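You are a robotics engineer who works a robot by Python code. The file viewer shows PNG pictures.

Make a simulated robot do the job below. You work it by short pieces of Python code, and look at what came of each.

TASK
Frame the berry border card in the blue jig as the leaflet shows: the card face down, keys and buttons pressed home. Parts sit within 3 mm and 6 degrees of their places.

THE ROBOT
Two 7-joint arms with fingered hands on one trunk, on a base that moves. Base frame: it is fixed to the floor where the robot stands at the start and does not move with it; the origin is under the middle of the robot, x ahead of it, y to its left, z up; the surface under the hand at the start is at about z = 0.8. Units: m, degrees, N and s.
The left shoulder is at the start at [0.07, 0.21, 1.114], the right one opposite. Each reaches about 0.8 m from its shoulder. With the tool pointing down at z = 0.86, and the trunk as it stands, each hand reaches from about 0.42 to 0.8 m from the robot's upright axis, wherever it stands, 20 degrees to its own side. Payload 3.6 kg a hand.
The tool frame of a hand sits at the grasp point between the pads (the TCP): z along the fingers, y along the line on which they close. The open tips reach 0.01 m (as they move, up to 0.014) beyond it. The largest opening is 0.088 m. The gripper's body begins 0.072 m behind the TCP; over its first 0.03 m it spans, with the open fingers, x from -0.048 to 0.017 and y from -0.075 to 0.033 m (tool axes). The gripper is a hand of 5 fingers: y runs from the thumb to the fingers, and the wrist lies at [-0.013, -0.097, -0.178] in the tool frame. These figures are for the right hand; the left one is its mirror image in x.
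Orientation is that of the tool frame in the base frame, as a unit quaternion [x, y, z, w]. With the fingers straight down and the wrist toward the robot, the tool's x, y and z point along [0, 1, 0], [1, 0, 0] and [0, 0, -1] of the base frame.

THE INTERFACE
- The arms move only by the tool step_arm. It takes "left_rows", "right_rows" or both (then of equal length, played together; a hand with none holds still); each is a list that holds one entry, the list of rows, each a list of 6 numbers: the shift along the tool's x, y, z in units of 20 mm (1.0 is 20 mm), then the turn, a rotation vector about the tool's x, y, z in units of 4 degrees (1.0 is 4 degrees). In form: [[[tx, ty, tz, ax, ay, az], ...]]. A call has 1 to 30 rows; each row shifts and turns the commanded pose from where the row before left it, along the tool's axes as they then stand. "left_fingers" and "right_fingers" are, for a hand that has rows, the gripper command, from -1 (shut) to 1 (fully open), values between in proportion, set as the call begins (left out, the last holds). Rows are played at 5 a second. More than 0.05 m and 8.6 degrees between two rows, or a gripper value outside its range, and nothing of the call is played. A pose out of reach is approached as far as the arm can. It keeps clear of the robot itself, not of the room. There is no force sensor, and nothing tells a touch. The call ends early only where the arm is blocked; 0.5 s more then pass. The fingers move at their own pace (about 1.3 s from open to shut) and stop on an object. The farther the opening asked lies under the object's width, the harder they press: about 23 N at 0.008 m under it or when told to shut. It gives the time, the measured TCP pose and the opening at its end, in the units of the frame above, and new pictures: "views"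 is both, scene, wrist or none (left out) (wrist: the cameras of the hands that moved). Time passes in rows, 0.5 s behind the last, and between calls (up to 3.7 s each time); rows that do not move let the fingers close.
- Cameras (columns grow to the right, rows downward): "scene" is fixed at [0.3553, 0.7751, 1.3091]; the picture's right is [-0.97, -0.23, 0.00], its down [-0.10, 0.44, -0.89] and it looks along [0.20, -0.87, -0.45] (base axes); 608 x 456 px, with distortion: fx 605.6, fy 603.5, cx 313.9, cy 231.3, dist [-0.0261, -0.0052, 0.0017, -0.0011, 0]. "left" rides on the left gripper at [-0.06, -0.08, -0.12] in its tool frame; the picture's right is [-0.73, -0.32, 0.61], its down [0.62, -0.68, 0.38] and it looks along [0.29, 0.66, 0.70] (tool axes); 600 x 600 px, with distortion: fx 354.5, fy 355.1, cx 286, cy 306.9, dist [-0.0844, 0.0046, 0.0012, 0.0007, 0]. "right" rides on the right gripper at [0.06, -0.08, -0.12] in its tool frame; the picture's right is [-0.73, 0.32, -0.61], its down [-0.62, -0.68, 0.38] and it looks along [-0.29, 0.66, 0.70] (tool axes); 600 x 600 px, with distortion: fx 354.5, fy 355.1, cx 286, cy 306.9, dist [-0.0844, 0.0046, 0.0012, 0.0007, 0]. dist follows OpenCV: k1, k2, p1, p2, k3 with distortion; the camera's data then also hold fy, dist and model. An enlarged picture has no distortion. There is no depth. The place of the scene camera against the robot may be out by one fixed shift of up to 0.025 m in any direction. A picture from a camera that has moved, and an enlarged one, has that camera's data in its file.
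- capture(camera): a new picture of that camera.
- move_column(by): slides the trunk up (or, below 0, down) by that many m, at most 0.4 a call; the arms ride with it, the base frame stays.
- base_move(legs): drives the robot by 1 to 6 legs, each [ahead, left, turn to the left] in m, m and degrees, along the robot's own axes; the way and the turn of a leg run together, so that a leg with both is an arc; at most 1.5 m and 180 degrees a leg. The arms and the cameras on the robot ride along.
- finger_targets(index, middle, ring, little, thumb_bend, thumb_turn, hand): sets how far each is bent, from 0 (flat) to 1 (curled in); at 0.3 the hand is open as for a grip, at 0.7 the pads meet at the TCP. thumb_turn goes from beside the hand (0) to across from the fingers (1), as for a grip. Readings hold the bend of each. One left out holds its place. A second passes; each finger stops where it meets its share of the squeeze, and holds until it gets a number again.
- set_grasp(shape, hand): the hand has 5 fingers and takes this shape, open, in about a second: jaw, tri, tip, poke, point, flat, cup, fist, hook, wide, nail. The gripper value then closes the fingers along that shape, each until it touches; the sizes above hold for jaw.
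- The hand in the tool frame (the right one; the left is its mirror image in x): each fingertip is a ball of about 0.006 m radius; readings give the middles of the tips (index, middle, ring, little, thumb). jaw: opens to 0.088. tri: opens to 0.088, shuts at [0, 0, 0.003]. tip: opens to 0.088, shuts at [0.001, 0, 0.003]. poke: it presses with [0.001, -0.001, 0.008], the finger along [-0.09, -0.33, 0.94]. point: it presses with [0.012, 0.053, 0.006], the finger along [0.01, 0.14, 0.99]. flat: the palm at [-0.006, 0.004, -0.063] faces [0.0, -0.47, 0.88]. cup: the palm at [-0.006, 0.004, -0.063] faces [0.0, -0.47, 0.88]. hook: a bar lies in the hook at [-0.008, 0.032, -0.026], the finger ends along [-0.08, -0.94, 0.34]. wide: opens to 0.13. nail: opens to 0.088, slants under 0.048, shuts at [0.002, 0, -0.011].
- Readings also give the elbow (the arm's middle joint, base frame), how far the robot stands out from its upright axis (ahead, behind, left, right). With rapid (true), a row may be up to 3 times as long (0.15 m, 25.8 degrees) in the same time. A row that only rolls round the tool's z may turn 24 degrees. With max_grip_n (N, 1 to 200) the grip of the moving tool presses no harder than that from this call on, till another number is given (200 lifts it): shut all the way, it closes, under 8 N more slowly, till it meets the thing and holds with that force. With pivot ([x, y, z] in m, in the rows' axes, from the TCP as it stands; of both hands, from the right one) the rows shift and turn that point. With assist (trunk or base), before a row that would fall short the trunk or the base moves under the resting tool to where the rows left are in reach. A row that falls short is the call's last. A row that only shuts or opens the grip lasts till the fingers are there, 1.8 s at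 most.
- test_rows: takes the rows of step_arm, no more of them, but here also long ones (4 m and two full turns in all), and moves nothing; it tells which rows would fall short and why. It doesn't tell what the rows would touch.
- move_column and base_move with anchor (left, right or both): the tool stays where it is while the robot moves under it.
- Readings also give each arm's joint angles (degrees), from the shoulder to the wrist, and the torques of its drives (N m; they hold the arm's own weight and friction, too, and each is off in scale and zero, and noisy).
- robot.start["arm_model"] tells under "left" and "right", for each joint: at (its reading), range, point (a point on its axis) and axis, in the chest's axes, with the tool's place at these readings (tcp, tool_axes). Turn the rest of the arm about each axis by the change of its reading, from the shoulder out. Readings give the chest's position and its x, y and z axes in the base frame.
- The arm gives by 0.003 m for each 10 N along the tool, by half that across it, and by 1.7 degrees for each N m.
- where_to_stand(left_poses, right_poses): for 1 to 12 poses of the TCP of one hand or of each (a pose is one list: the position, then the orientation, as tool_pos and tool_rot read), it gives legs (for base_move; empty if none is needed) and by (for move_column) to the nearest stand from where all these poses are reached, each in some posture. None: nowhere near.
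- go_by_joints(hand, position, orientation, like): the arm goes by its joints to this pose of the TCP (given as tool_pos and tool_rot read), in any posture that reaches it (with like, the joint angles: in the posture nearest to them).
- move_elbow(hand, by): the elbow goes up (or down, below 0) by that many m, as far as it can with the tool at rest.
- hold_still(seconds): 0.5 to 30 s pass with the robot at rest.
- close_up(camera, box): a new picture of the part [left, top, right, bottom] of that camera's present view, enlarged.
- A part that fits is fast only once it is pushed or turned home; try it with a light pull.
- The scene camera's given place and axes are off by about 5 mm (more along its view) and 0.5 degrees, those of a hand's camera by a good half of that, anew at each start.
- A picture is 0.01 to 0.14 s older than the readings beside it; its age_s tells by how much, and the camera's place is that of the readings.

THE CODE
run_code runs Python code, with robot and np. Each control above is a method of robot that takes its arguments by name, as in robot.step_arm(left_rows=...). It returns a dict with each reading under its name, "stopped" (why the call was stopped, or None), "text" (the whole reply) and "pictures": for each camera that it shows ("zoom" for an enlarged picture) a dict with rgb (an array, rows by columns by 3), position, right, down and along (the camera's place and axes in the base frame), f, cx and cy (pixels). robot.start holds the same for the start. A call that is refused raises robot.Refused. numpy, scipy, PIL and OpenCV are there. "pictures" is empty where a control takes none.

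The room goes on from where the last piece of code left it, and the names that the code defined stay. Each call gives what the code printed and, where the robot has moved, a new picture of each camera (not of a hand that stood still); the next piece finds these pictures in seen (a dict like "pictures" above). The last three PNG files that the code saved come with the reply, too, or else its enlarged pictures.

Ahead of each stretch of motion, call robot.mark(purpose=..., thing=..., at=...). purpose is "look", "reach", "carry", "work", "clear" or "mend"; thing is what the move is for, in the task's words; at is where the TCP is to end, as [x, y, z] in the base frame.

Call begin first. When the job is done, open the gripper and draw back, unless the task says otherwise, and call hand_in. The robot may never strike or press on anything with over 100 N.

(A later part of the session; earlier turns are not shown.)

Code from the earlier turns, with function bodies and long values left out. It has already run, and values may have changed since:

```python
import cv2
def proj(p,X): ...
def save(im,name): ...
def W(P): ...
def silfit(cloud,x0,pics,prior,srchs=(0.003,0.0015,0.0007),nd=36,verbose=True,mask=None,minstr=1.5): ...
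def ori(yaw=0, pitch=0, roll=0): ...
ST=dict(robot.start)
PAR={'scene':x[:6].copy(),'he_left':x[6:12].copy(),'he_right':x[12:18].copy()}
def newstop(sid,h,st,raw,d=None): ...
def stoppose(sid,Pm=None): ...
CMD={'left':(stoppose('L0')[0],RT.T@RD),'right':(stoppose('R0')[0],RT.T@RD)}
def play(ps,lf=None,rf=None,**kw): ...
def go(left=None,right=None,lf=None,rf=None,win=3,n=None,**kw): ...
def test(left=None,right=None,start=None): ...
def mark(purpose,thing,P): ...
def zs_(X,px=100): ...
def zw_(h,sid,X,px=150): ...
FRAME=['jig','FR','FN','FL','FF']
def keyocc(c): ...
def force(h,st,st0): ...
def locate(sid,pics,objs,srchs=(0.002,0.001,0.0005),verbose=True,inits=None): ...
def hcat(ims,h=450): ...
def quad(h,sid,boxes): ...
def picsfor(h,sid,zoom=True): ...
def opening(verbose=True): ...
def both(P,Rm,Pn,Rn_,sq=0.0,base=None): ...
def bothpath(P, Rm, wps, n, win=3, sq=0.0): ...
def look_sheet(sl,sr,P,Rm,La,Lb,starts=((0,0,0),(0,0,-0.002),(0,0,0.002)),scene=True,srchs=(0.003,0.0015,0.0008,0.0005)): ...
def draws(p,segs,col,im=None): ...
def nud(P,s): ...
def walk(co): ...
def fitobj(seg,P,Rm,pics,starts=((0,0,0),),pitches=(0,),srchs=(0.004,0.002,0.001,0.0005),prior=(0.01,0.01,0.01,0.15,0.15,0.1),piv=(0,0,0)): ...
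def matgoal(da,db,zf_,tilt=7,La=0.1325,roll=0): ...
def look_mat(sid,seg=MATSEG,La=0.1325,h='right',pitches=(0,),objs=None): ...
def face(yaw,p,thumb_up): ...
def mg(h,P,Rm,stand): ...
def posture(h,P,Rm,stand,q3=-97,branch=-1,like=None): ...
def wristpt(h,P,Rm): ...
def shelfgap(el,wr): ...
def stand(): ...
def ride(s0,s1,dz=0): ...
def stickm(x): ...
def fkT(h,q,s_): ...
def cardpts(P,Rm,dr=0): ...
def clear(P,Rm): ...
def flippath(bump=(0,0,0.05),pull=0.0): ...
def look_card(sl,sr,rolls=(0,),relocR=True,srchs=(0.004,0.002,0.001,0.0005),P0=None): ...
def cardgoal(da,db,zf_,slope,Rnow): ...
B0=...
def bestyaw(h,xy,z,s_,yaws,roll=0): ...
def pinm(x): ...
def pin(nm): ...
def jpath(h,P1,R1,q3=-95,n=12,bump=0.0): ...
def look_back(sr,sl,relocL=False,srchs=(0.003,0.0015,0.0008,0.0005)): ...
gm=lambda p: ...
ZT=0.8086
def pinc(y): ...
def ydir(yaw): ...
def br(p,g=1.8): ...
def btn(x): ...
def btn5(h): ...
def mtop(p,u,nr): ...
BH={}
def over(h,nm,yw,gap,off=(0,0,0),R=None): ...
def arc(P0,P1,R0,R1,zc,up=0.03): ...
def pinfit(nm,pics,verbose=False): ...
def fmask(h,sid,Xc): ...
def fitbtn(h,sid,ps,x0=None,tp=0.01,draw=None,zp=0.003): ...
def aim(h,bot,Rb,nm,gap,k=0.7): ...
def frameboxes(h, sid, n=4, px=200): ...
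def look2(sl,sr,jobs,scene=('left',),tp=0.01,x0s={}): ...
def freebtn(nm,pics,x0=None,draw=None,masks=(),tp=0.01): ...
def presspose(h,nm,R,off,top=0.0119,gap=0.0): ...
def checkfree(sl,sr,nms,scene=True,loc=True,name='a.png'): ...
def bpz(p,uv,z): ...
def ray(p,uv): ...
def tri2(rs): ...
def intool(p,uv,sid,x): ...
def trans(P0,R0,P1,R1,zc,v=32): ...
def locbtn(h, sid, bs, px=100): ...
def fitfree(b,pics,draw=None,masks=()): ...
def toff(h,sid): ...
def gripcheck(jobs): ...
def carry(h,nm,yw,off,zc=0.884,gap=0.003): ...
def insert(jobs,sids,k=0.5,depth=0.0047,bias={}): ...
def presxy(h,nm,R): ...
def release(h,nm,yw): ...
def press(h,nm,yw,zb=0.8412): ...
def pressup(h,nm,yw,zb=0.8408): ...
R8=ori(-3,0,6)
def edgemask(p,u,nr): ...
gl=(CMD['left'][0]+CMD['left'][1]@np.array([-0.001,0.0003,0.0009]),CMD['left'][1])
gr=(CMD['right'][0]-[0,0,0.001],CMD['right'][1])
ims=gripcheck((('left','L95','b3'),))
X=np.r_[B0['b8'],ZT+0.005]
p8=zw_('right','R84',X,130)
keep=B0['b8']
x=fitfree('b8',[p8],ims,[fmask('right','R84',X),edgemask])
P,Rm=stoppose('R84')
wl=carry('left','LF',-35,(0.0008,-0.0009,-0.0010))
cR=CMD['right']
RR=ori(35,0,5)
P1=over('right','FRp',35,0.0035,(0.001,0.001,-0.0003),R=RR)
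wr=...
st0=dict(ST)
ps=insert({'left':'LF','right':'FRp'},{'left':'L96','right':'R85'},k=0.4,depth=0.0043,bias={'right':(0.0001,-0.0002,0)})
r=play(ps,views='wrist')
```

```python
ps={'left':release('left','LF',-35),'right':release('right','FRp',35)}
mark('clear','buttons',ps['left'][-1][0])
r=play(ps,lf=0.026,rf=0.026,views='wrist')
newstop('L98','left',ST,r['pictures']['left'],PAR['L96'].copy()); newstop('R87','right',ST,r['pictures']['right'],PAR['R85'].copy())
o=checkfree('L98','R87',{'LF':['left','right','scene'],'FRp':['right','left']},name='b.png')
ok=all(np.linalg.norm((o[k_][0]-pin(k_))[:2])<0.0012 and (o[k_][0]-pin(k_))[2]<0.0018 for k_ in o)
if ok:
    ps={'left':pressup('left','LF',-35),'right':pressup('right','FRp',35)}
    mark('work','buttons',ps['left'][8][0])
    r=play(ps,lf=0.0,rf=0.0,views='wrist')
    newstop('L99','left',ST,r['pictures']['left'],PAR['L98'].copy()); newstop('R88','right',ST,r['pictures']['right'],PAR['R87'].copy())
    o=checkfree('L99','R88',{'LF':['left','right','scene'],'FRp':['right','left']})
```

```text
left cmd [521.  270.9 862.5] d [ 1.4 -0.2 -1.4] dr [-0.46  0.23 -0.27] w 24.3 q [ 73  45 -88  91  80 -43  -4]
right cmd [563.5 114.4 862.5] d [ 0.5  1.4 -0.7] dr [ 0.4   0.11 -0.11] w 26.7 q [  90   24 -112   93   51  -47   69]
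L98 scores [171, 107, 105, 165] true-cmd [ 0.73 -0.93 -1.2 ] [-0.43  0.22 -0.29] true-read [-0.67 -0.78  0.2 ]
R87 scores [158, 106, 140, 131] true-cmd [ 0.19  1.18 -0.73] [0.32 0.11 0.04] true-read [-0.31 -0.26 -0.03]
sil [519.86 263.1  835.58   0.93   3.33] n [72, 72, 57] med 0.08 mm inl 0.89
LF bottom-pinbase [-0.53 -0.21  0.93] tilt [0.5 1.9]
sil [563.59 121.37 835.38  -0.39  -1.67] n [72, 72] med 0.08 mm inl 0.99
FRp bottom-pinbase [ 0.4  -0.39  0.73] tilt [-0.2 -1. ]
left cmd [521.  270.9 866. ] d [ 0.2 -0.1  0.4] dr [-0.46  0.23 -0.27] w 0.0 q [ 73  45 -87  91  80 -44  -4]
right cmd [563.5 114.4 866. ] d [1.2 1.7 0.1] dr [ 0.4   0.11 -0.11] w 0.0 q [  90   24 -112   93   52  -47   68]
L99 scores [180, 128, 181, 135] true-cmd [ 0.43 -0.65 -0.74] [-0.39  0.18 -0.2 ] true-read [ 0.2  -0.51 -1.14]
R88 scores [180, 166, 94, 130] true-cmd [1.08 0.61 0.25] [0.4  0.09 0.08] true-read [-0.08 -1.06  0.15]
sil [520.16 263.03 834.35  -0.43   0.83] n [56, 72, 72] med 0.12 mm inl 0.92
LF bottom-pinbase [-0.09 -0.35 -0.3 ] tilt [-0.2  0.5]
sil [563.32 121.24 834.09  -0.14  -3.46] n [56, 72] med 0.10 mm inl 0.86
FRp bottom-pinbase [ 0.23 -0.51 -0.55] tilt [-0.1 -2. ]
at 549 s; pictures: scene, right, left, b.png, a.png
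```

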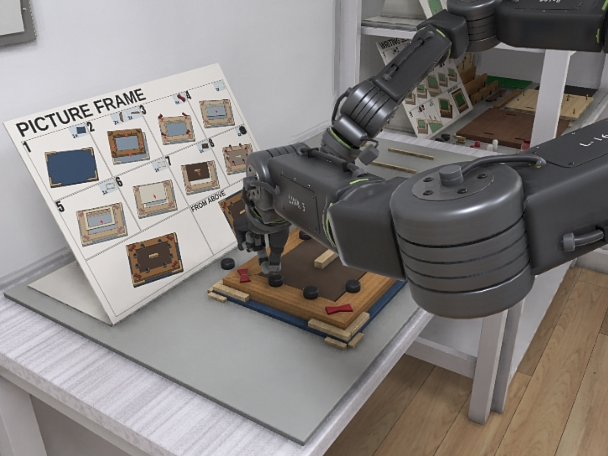

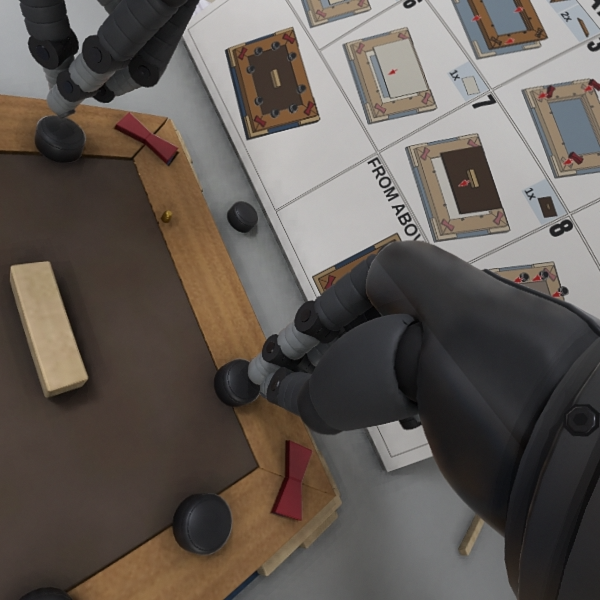

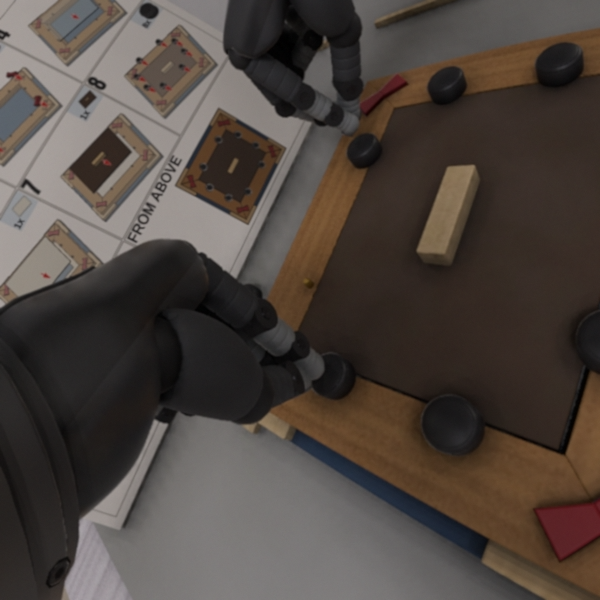

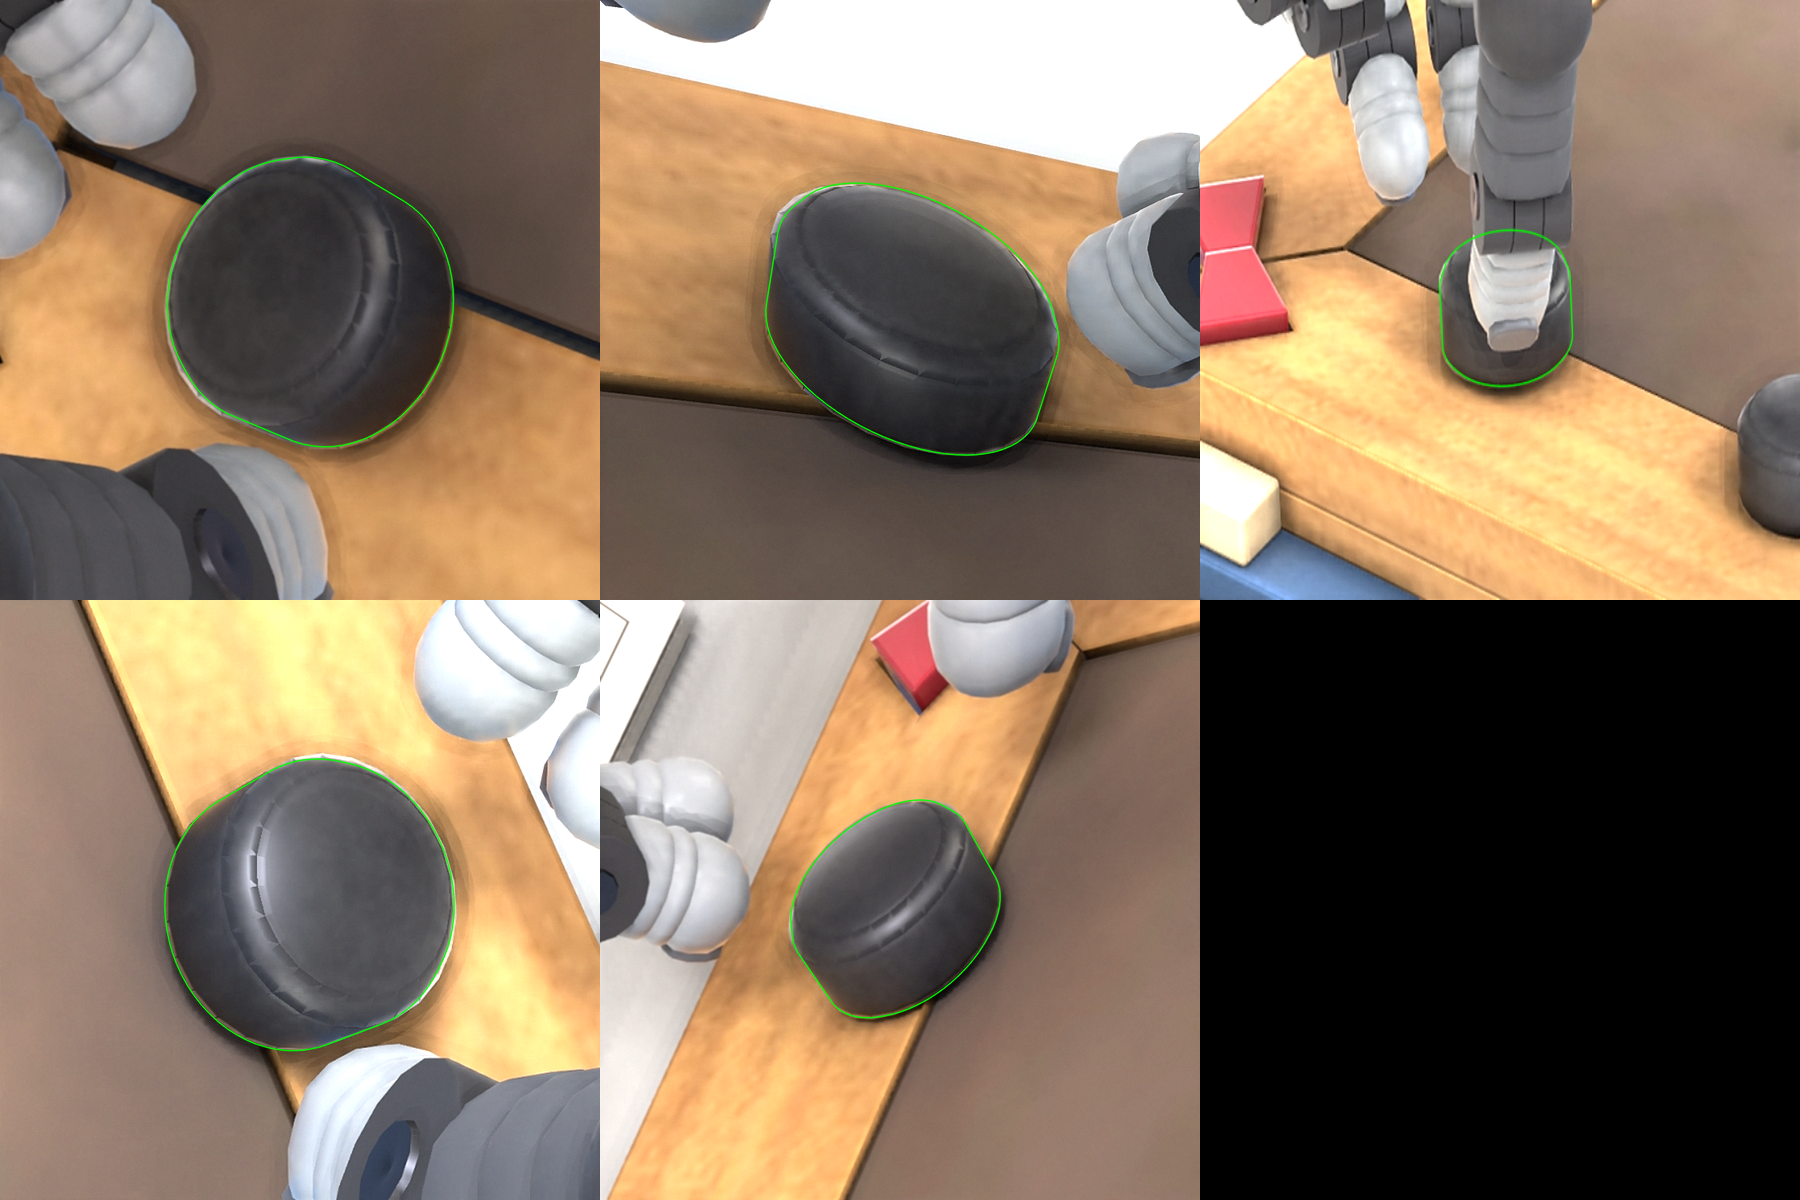

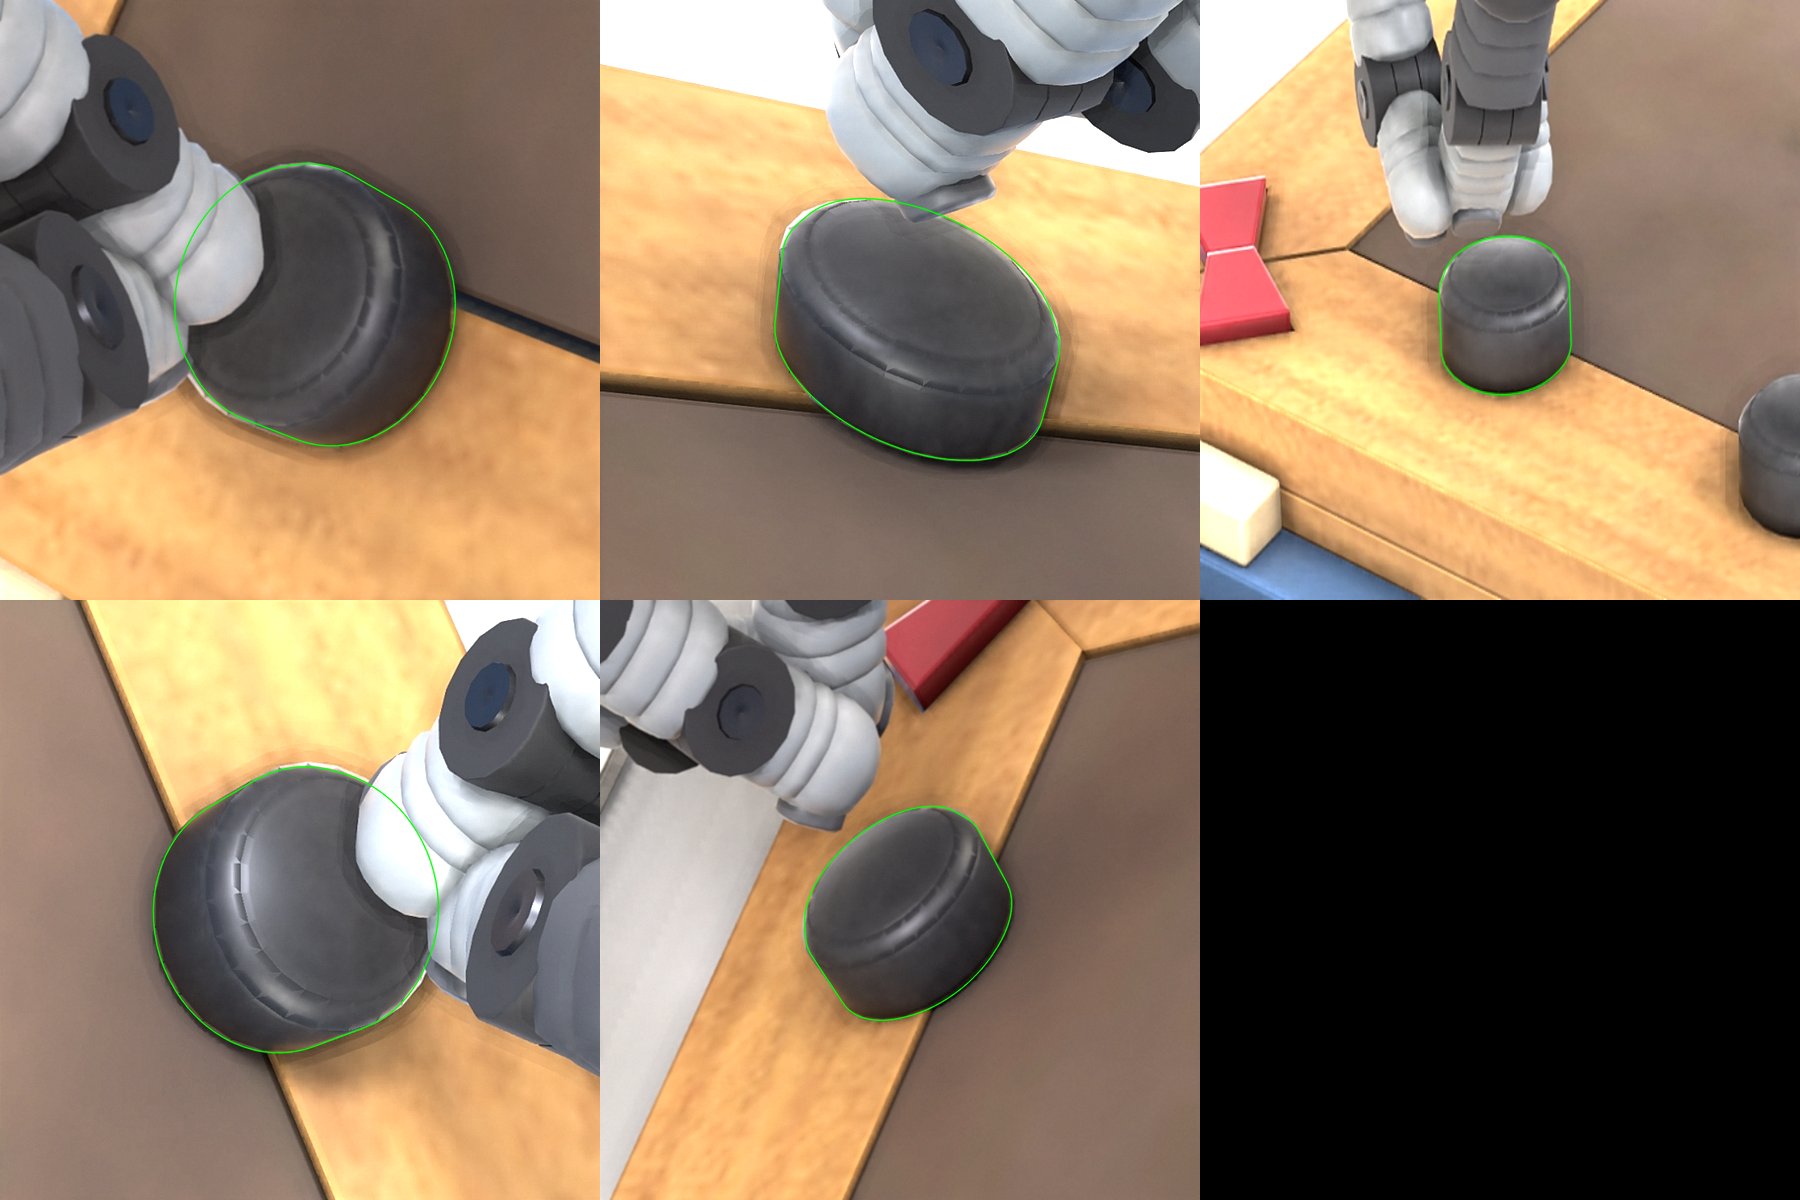

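```python
R4=ori(0,3); H4=np.r_[B0['b4'],0.858]-[0.0035,-0.001,0]; H7=np.r_[B0['b7'],0.856]-[0.001,0,0]
wl=trans(*CMD['left'],H4,R4,0.882); wr=trans(*CMD['right'],H7,ori(55),0.882)
t_=test(left=wl,right=wr)
if 'every row is in reach' in t_['text']:
    mark('reach','buttons',H4)
    r=go(left=wl,right=wr,lf=0.024,rf=0.028,views='wrist')
    newstop('L100','left',ST,r['pictures']['left']); newstop('R89','right',ST,r['pictures']['right'])
```

```text
every row is in reach
left fingertips at the last pose, as now bent (base frame): [[0.674, 0.002, 0.854], [0.679, 0.017, 0.855], [0.677, 0.032, 0.912], [0.68, 0.041, 0.917], [0.675, 0.01, 0.856]]
right fingertips at the last pose, as now bent (base frame): [[0.358, -0.228, 0.852], [0.367, -0.241, 0.853], [0.372, -0.254, 0.91], [0.377, -0.263, 0.914], [0.361, -0.236, 0.854]]
left cmd [634.8 232.2 858. ] d [ 0.4 -0.6 -0.9] dr [-0.08  0.11 -0.34] w 23.1 q [ 74  23 -88  69  50 -49  45]
right cmd [ 418.2 -103.6  856. ] d [1.9 1.7 1.8] dr [ 0.15  0.21 -0.06] w 27.3 q [  92   76 -122  135   46  -36   37]
at 553 s; pictures: scene, right, left
```

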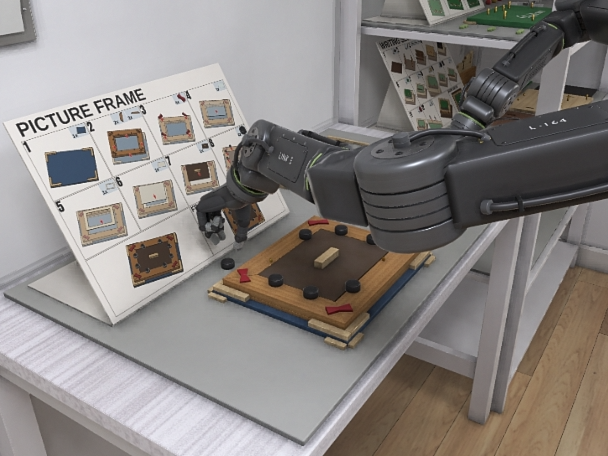

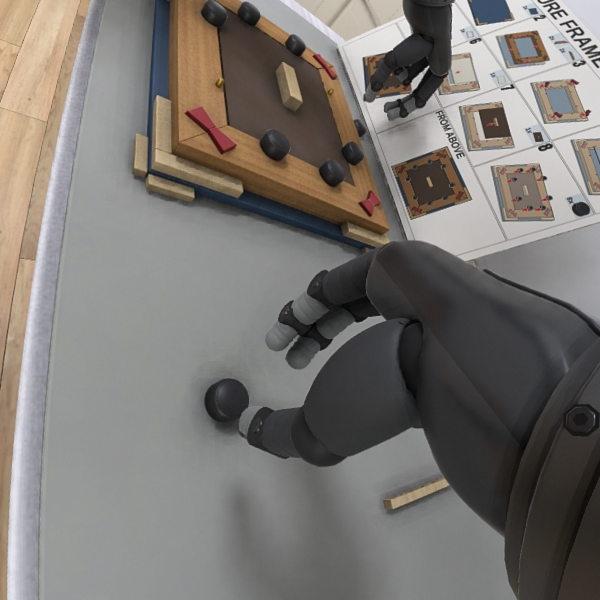

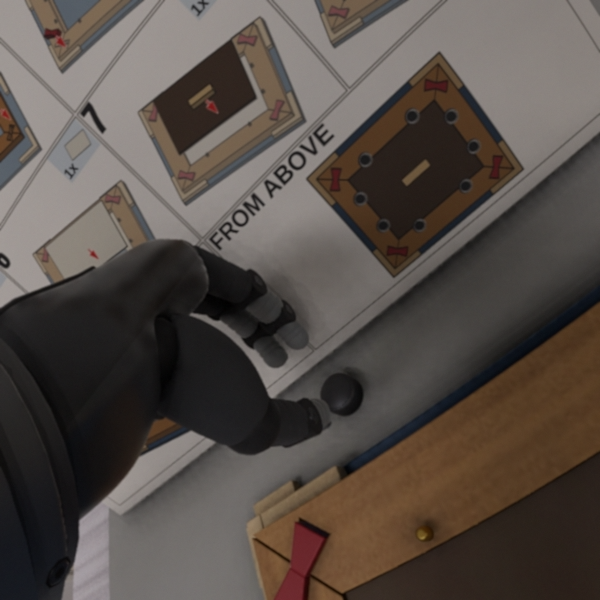

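```python
locate('L100',quad('left','L100',frameboxes('left','L100',3)),FRAME); locate('R89',quad('right','R89',frameboxes('right','R89',3)),FRAME)
ims=[]; keep=B0['b4']; X=np.r_[keep,ZT+0.005]; x4=fitfree('b4',[zw_('left','L100',X,100)],ims,[fmask('left','L100',X)]); print(keep)
X=np.r_[B0['b7'],ZT+0.005]; x7=fitfree('b7',[zw_('right','R89',X,100)],ims,[fmask('right','R89',X)])
P,Rm=stoppose('L100'); print(np.round(np.array(ST['left_fingertips'])[[0,1,4]]*1000,1).tolist(),np.round(P*1000,1))
pz=zw_('right','R89',P+[0,0,0.005],130); im=br(pz,1.5).copy()
dz=0.8187-P[2]; da=x4[0]-0.0012-P[0]
for bb,col in ((P[1]-0.007,(0,255,0)),(P[1]+0.021,(255,0,0))):
    e=proj(pz,W(np.array([[0.6636+0.577*t-da,bb,0.8132+t-dz] for t in (0,0.07)]))); cv2.line(im,tuple(e[0].astype(int)),tuple(e[1].astype(int)),col,1)
e=proj(pz,W(np.array([[0.57-da,P[1],0.8346-dz],[0.5947-da,P[1],0.8346-dz],[0.5947-da,P[1],0.81-dz]]))); cv2.polylines(im,[e.astype(np.int32)],False,(0,0,255),1)
save(hcat(ims+[im],600),'a.png')
```

```text
L100 scores [123, 118, 119, 108] true-cmd [ 0.49 -1.59 -0.65] [-0.02  0.09 -0.35] true-read [ 0.11 -1.    0.25]
R89 scores [156, 129, 156, 66] true-cmd [2.01 0.54 0.66] [ 0.16  0.27 -0.01] true-read [ 0.08 -1.14 -1.14]
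b4 [638.92 231.09]
(np.float64(0.638261266264039), np.float64(0.23124889496369175))
b7 [ 418.98 -103.15]
[[-6.4, 18.1, 2.7], [6.8, 18.5, 3.2], [0.2, -18.8, 3.0]] [635.3 230.7 857.3]
at 553 s; pictures: a.png
```

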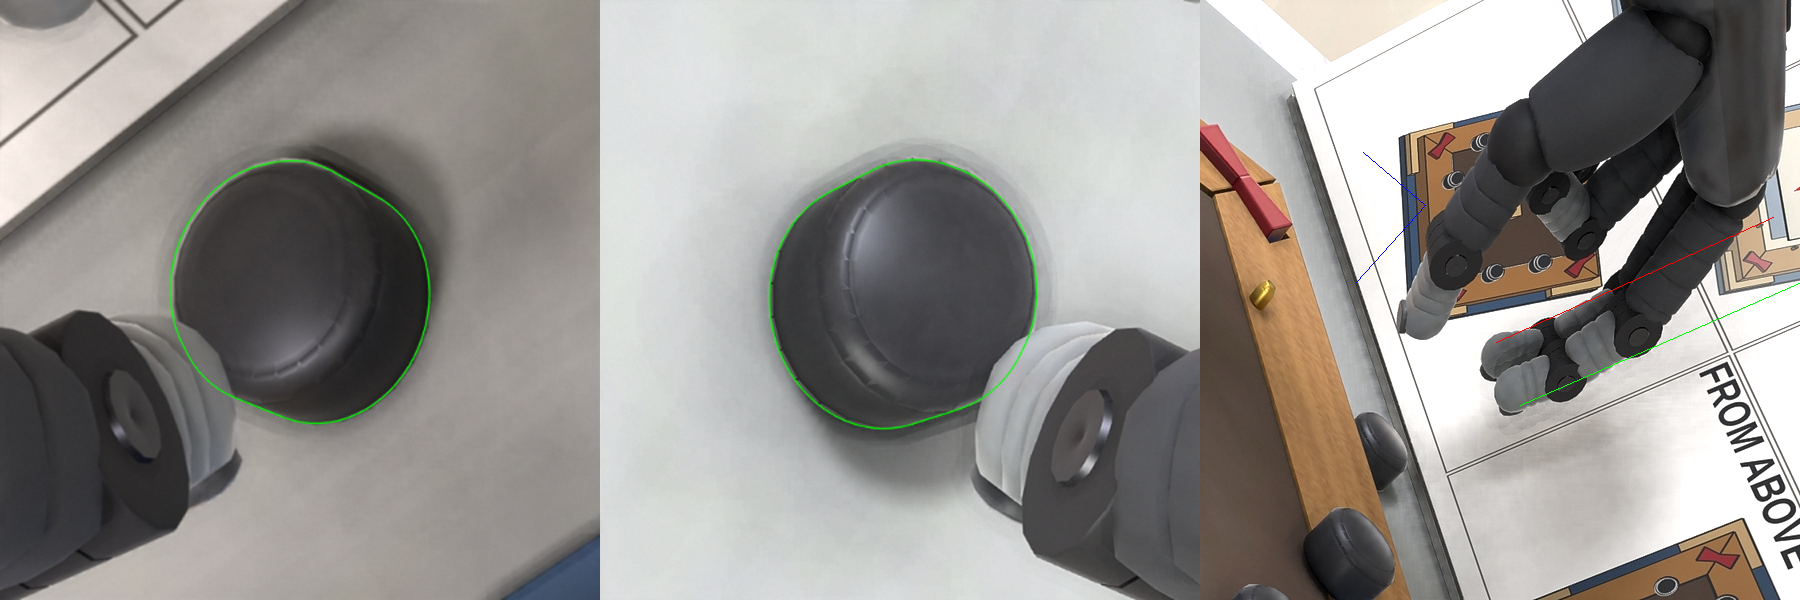

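```python
hubs={'DIP':intool(pz,(362,383),'L100',-0.0130)/1000,'PIP':intool(pz,(437,333),'L100',-0.0135)/1000,'tip':np.array([-0.0064,0.0183,0.003]),'thIP':intool(pz,(257,265),'L100',-0.008)/1000}
print(hubs)
for sh in (0.0012,0.0025):
  for pt in (3,5):
    Pf=np.r_[x4[0]-sh,x4[1],0.8187]; Rf=ori(0,pt)
    print(sh,pt,{k_:round(float((0.6636+0.577*((Pf+Rf@v)[2]-0.8132)-(Pf+Rf@v)[0])*866),1) for k_,v in hubs.items() if k_!='thIP'},'thumb joint to frame',np.round((Pf+Rf@hubs['thIP']-[0.5947,0,0.8346])[[0,2]]*1000,1))
```

```text
{'DIP': array([-0.013 ,  0.0252, -0.0069]), 'PIP': array([-0.0135,  0.0314, -0.0284]), 'tip': array([-0.0064,  0.0183,  0.003 ]), 'thIP': array([-0.008 , -0.0275, -0.0139])}
0.0012 3 {'DIP': 7.8, 'PIP': 14.3, 'tip': 8.2} thumb joint to frame [14.8 -3.5]
0.0012 5 {'DIP': 8.5, 'PIP': 15.7, 'tip': 8.4} thumb joint to frame [14.4 -4.4]
0.0025 3 {'DIP': 8.9, 'PIP': 15.4, 'tip': 9.3} thumb joint to frame [13.5 -3.5]
0.0025 5 {'DIP': 9.6, 'PIP': 16.8, 'tip': 9.6} thumb joint to frame [13.1 -4.4]
at 553 s; pictures: none, as the robot has not moved
```

```python
PL=np.r_[x4[0]-0.0023,x4[1],0.8187]-toff('left','L100')-[0.0003,0,0]; PR=np.r_[x7,0.8186]-0.0003*ydir(55)-toff('right','R89')+[0,0,0.0006]
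mark('reach','buttons',PL)
r=go(left=[(PL+[0,0,0.018],R4,10),(PL,R4,5)],right=[(PR+[0,0,0.018],ori(55),10),(PR,ori(55),6)],win=2,views='wrist')
newstop('L101','left',ST,r['pictures']['left'],PAR['L100'].copy()); newstop('R90','right',ST,r['pictures']['right'],PAR['R89'].copy())
locate('L101',quad('left','L101',frameboxes('left','L101',3)),FRAME); locate('R90',quad('right','R90',frameboxes('right','R90',3)),FRAME)
ims=gripcheck((('left','L101','b4'),('right','R90','b7')))
save(hcat(ims+[br(zs_(np.r_[B0['b4'],ZT+0.02],100),1.4)],540),'a.png')
```

```text
left cmd [635.8 232.7 819.4] d [ 1.6 -1.3  1. ] dr [-0.02 -0.21 -0.43] w 23.0 q [ 71  20 -89  64  48 -44  45]
right cmd [ 416.8 -103.9  818.5] d [-0.3  0.8  0.6] dr [ 0.15  0.21 -0.06] w 27.3 q [  84   73 -122  131   35  -32   43]
L101 scores [113, 111, 97, 105] true-cmd [ 1.13 -1.77  1.33] [-0.05 -0.23 -0.31] true-read [-0.5  -0.5   0.28]
R90 scores [209, 131, 156, 211] true-cmd [0.12 1.   0.59] [ 0.17  0.22 -0.02] true-read [0.42 0.24 0.03]
b4 [637.77 230.55]
left button in tool [-0.34  0.13 12.1 ] [[-6.4, 18.1, 2.7], [6.6, 15.9, 2.5], [0.2, -18.8, 3.0]]
b7 [ 418.94 -102.49]
right button in tool [-1.45  1.51 10.53] [[6.8, 20.1, 2.6], [-7.5, 19.6, 3.4], [0.1, -21.2, 3.1]]
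at 555 s; pictures: scene, right, left, a.png
```

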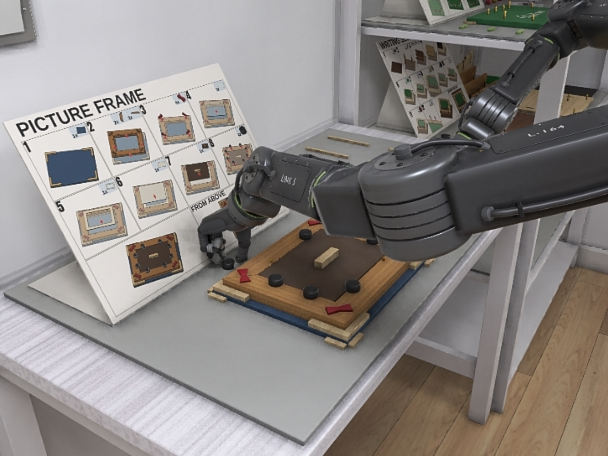

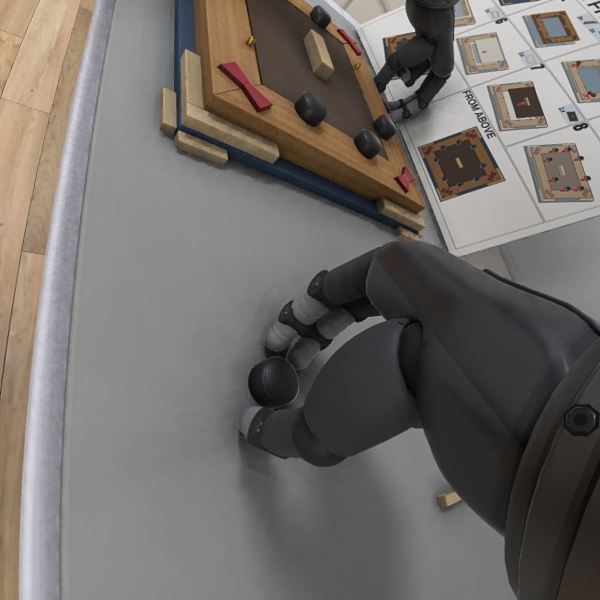

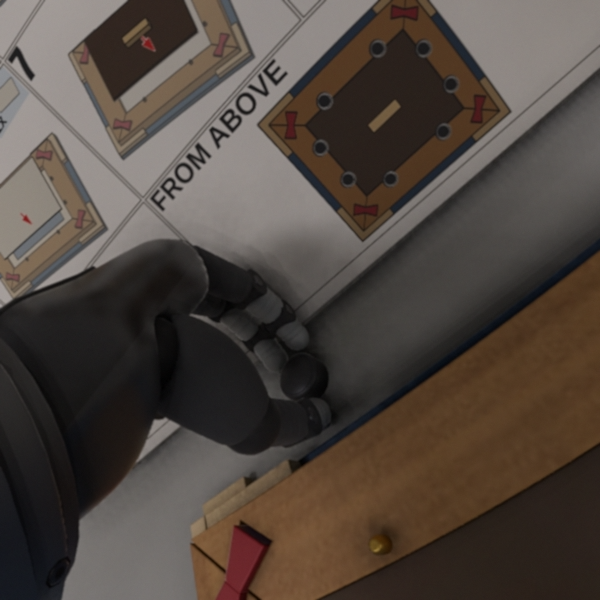

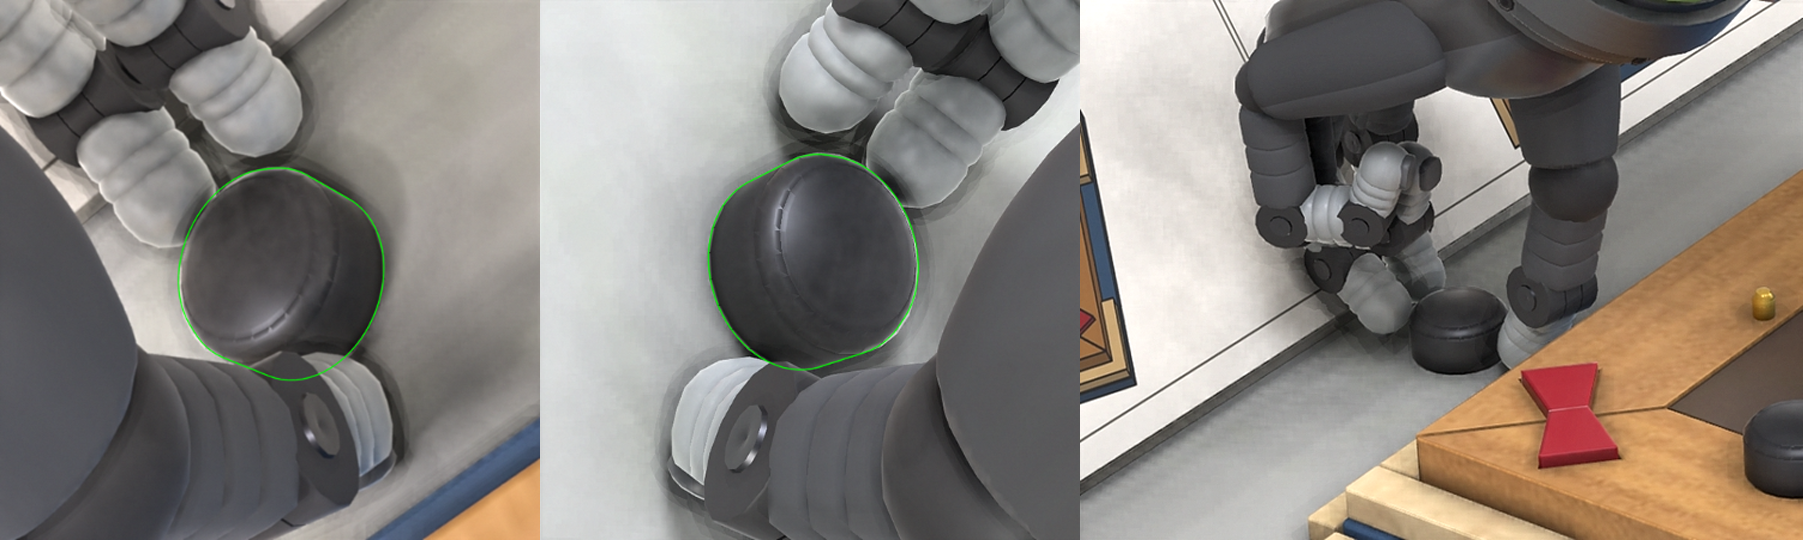

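```python
st0=dict(ST)
gl=(CMD['left'][0]+[-0.0025,0,-0.0005],CMD['left'][1]); gr=(CMD['right'][0]+CMD['right'][1]@np.array([-0.0012,0.001,0.0005]),CMD['right'][1])
mark('reach','buttons',gl[0])
r=play({'left':[gl]*2,'right':[gr]*2},views='wrist')
newstop('L102','left',ST,r['pictures']['left'],PAR['L101'].copy()); newstop('R91','right',ST,r['pictures']['right'],PAR['R90'].copy())
print(np.round(force('left',ST,st0)[0],1))
locate('L102',quad('left','L102',frameboxes('left','L102',3)),FRAME); locate('R91',quad('right','R91',frameboxes('right','R91',3)),FRAME)
ims=gripcheck((('left','L102','b4'),('right','R91','b7')))
save(hcat(ims+[br(zs_(np.r_[B0['b4'],ZT+0.02],100),1.4)],540),'a.png')
```

```text
left cmd [633.3 232.7 818.9] d [ 1.1 -1.1 -0.4] dr [-0.21 -0.08 -0.34] w 23.7 q [ 71  21 -89  65  48 -44  46]
right cmd [ 418.4 -103.8  818. ] d [-0.5  1.7  0.6] dr [ 0.16  0.32 -0.06] w 29.4 q [  85   72 -122  131   36  -32   43]
[ 1.4 -1.  -1.5]
L102 scores [125, 113, 115, 126] true-cmd [ 0.5  -1.7   1.35] [-0.19 -0.08 -0.34] true-read [-0.58 -0.64  1.7 ]
R91 scores [210, 220, 156, 168] true-cmd [-0.12  0.73  0.93] [ 0.13  0.37 -0.05] true-read [ 0.42 -1.    0.37]
b4 [637.3  230.73]
left button in tool [-0.19  2.83 11.77] [[-6.4, 18.1, 2.7], [7.1, 18.9, 4.3], [-0.4, -18.2, 3.3]]
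b7 [ 418.74 -103.08]
right button in tool [-0.49  0.3  10.37] [[6.8, 20.1, 2.6], [-7.5, 19.6, 3.4], [0.9, -22.2, 1.2]]
at 556 s; pictures: scene, a.png
```

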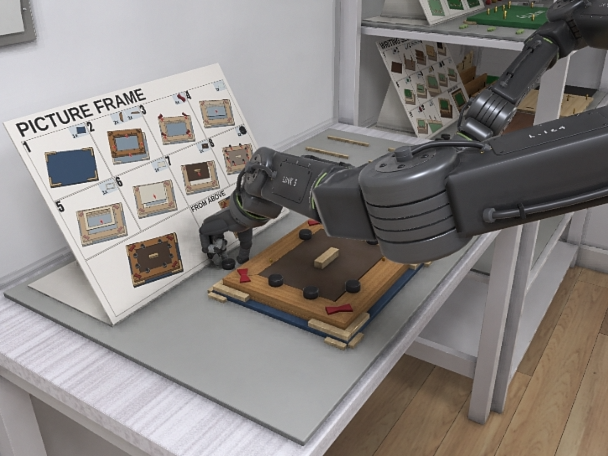

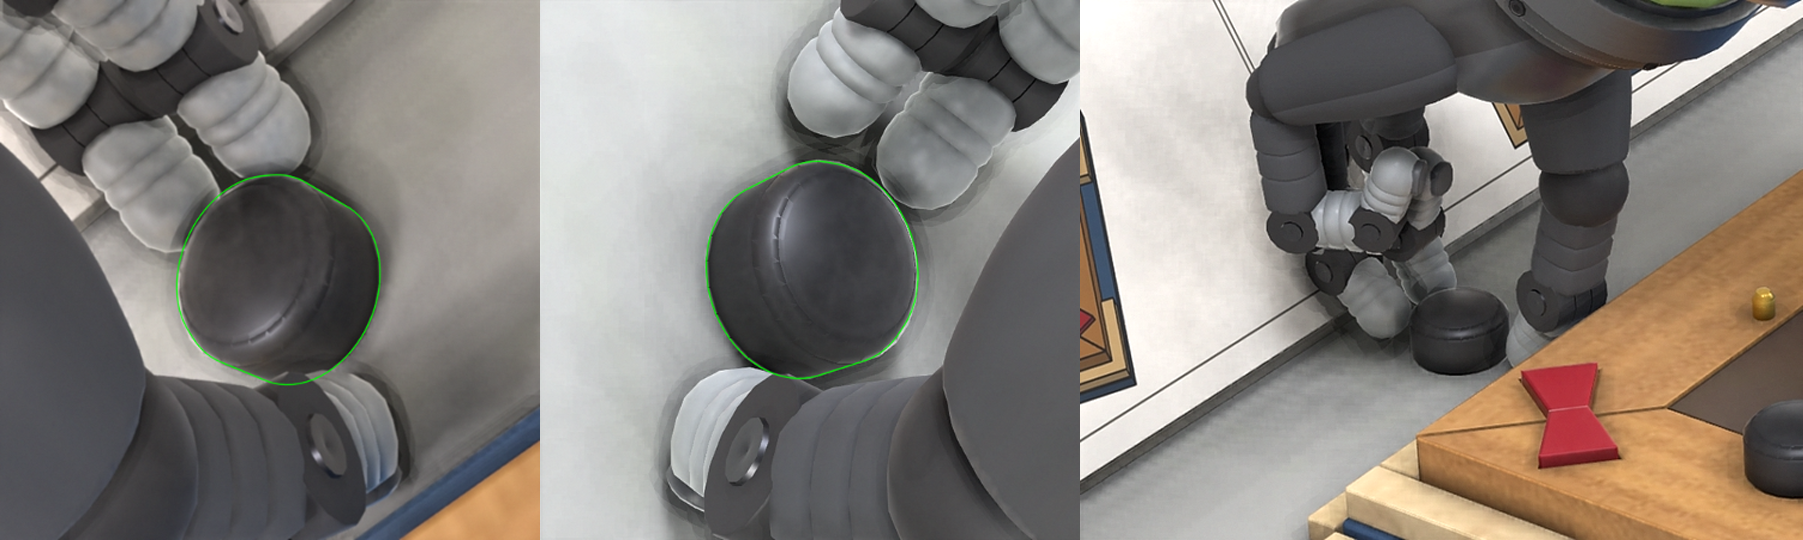

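```python
ims=[]; X=np.r_[B0['b4'],ZT+0.005]; keep=B0['b4']; xs=fitfree('b4',[zs_(X,60)],ims,[fmask('left','L102',X)]); B0['b4']=keep
for dz in (0,-0.0008,-0.0016):
    d0=PAR['L102'].copy(); PAR['L102']=d0+[0,0,dz,0,0,0]; p=zw_('left','L102',X,100)
    x=silfit(btn5('left'),np.r_[B0['b4'],ZT,0,0],[p],[0.005,0.005,0.01,1e-6,1e-6],nd=72,mask=fmask('left','L102',X),srchs=(0.002,0.001,0.0005)); P,Rm=stoppose('L102'); print(np.round(Rm.T@(x[:3]-P)*1000,2)); PAR['L102']=d0; break
pz=zw_('right','R91',P+[0,0,0.01],90)
save(hcat(ims+[br(pz,1.6)],700),'a.png')
```

```text
b4 [636.58 231.15]
sil [637.19 230.72 808.52  -0.     0.  ] n [54] med 0.05 mm inl 0.96
[-0.2   2.72 11.85]
at 556 s; pictures: a.png
```

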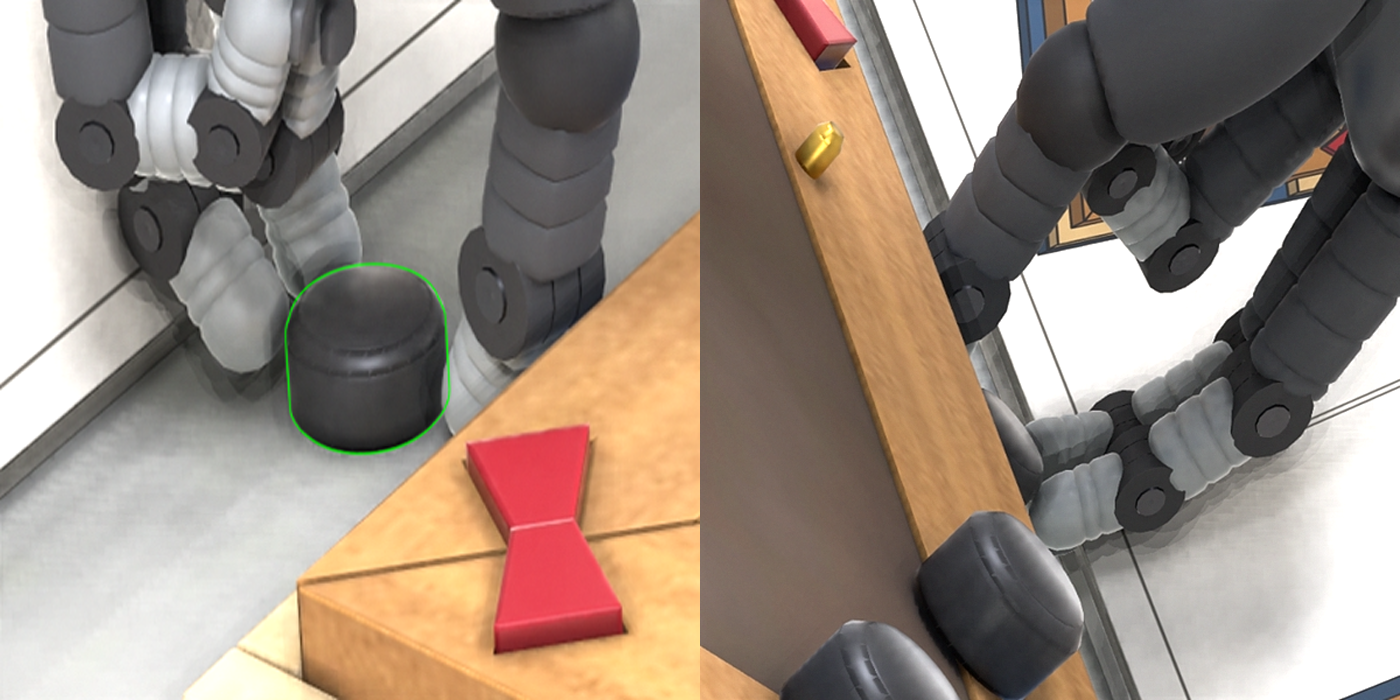

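```python
gl=(CMD['left'][0]+[-0.0003,0,-0.0004],ori(0,0))
r=play({'left':[gl]*2},lf=0.0198)
print(np.round(np.array(ST['left_fingertips'])[[0,1,4]]*1000,1).tolist())
r=play({'left':[gl]*3,'right':[CMD['right']]*3},lf=0.0145,rf=0.0145,views='wrist')
newstop('L103','left',ST,r['pictures']['left'],PAR['L101'].copy()); newstop('R92','right',ST,r['pictures']['right'],PAR['R91'].copy())
locate('L103',quad('left','L103',frameboxes('left','L103',3)),FRAME); locate('R92',quad('right','R92',frameboxes('right','R92',3)),FRAME)
ims=gripcheck((('left','L103','b4'),('right','R92','b7')))
save(hcat(ims+[br(zs_(np.r_[B0['b4'],ZT+0.01],70),1.4)],540),'a.png')
```

```text
left cmd [633.  232.7 818.5] d [ 1.3 -1.1  1. ] dr [-0.29 -0.21 -0.34] w 18.6 q [ 72  19 -89  62  53 -46  41]
[[-7.5, 15.4, 3.3], [7.2, 14.8, 3.3], [-0.3, -14.9, 1.4]]
left cmd [633.  232.7 818.5] d [ 0.9 -1.4  0.7] dr [-0.29 -0.21 -0.34] w 19.3 q [ 71  19 -89  62  53 -46  41]
right cmd [ 418.4 -103.8  818. ] d [1.9 0.1 2.1] dr [0.14 0.21 0.1 ] w 16.3 q [  85   72 -122  131   36  -32   43]
L103 scores [118, 101, 118, 102] true-cmd [ 1.01 -1.88  0.09] [-0.24 -0.27 -0.35] true-read [ 0.13 -0.44 -0.66]
R92 scores [215, 117, 203, 92] true-cmd [ 0.75 -0.24  0.84] [0.15 0.34 0.03] true-read [-1.2  -0.29 -1.22]
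b4 [636.16 231.52]
left button in tool [0.78 2.07 9.95] [[-6.7, 14.3, 3.4], [6.8, 14.8, 1.8], [-0.9, -13.2, 1.6]]
b7 [ 419.63 -103.73]
right button in tool [-0.32  0.56 10.28] [[6.7, 12.6, 3.4], [-7.8, 12.8, 2.6], [0.5, -15.0, 1.2]]
at 558 s; pictures: scene, right, left, a.png
```

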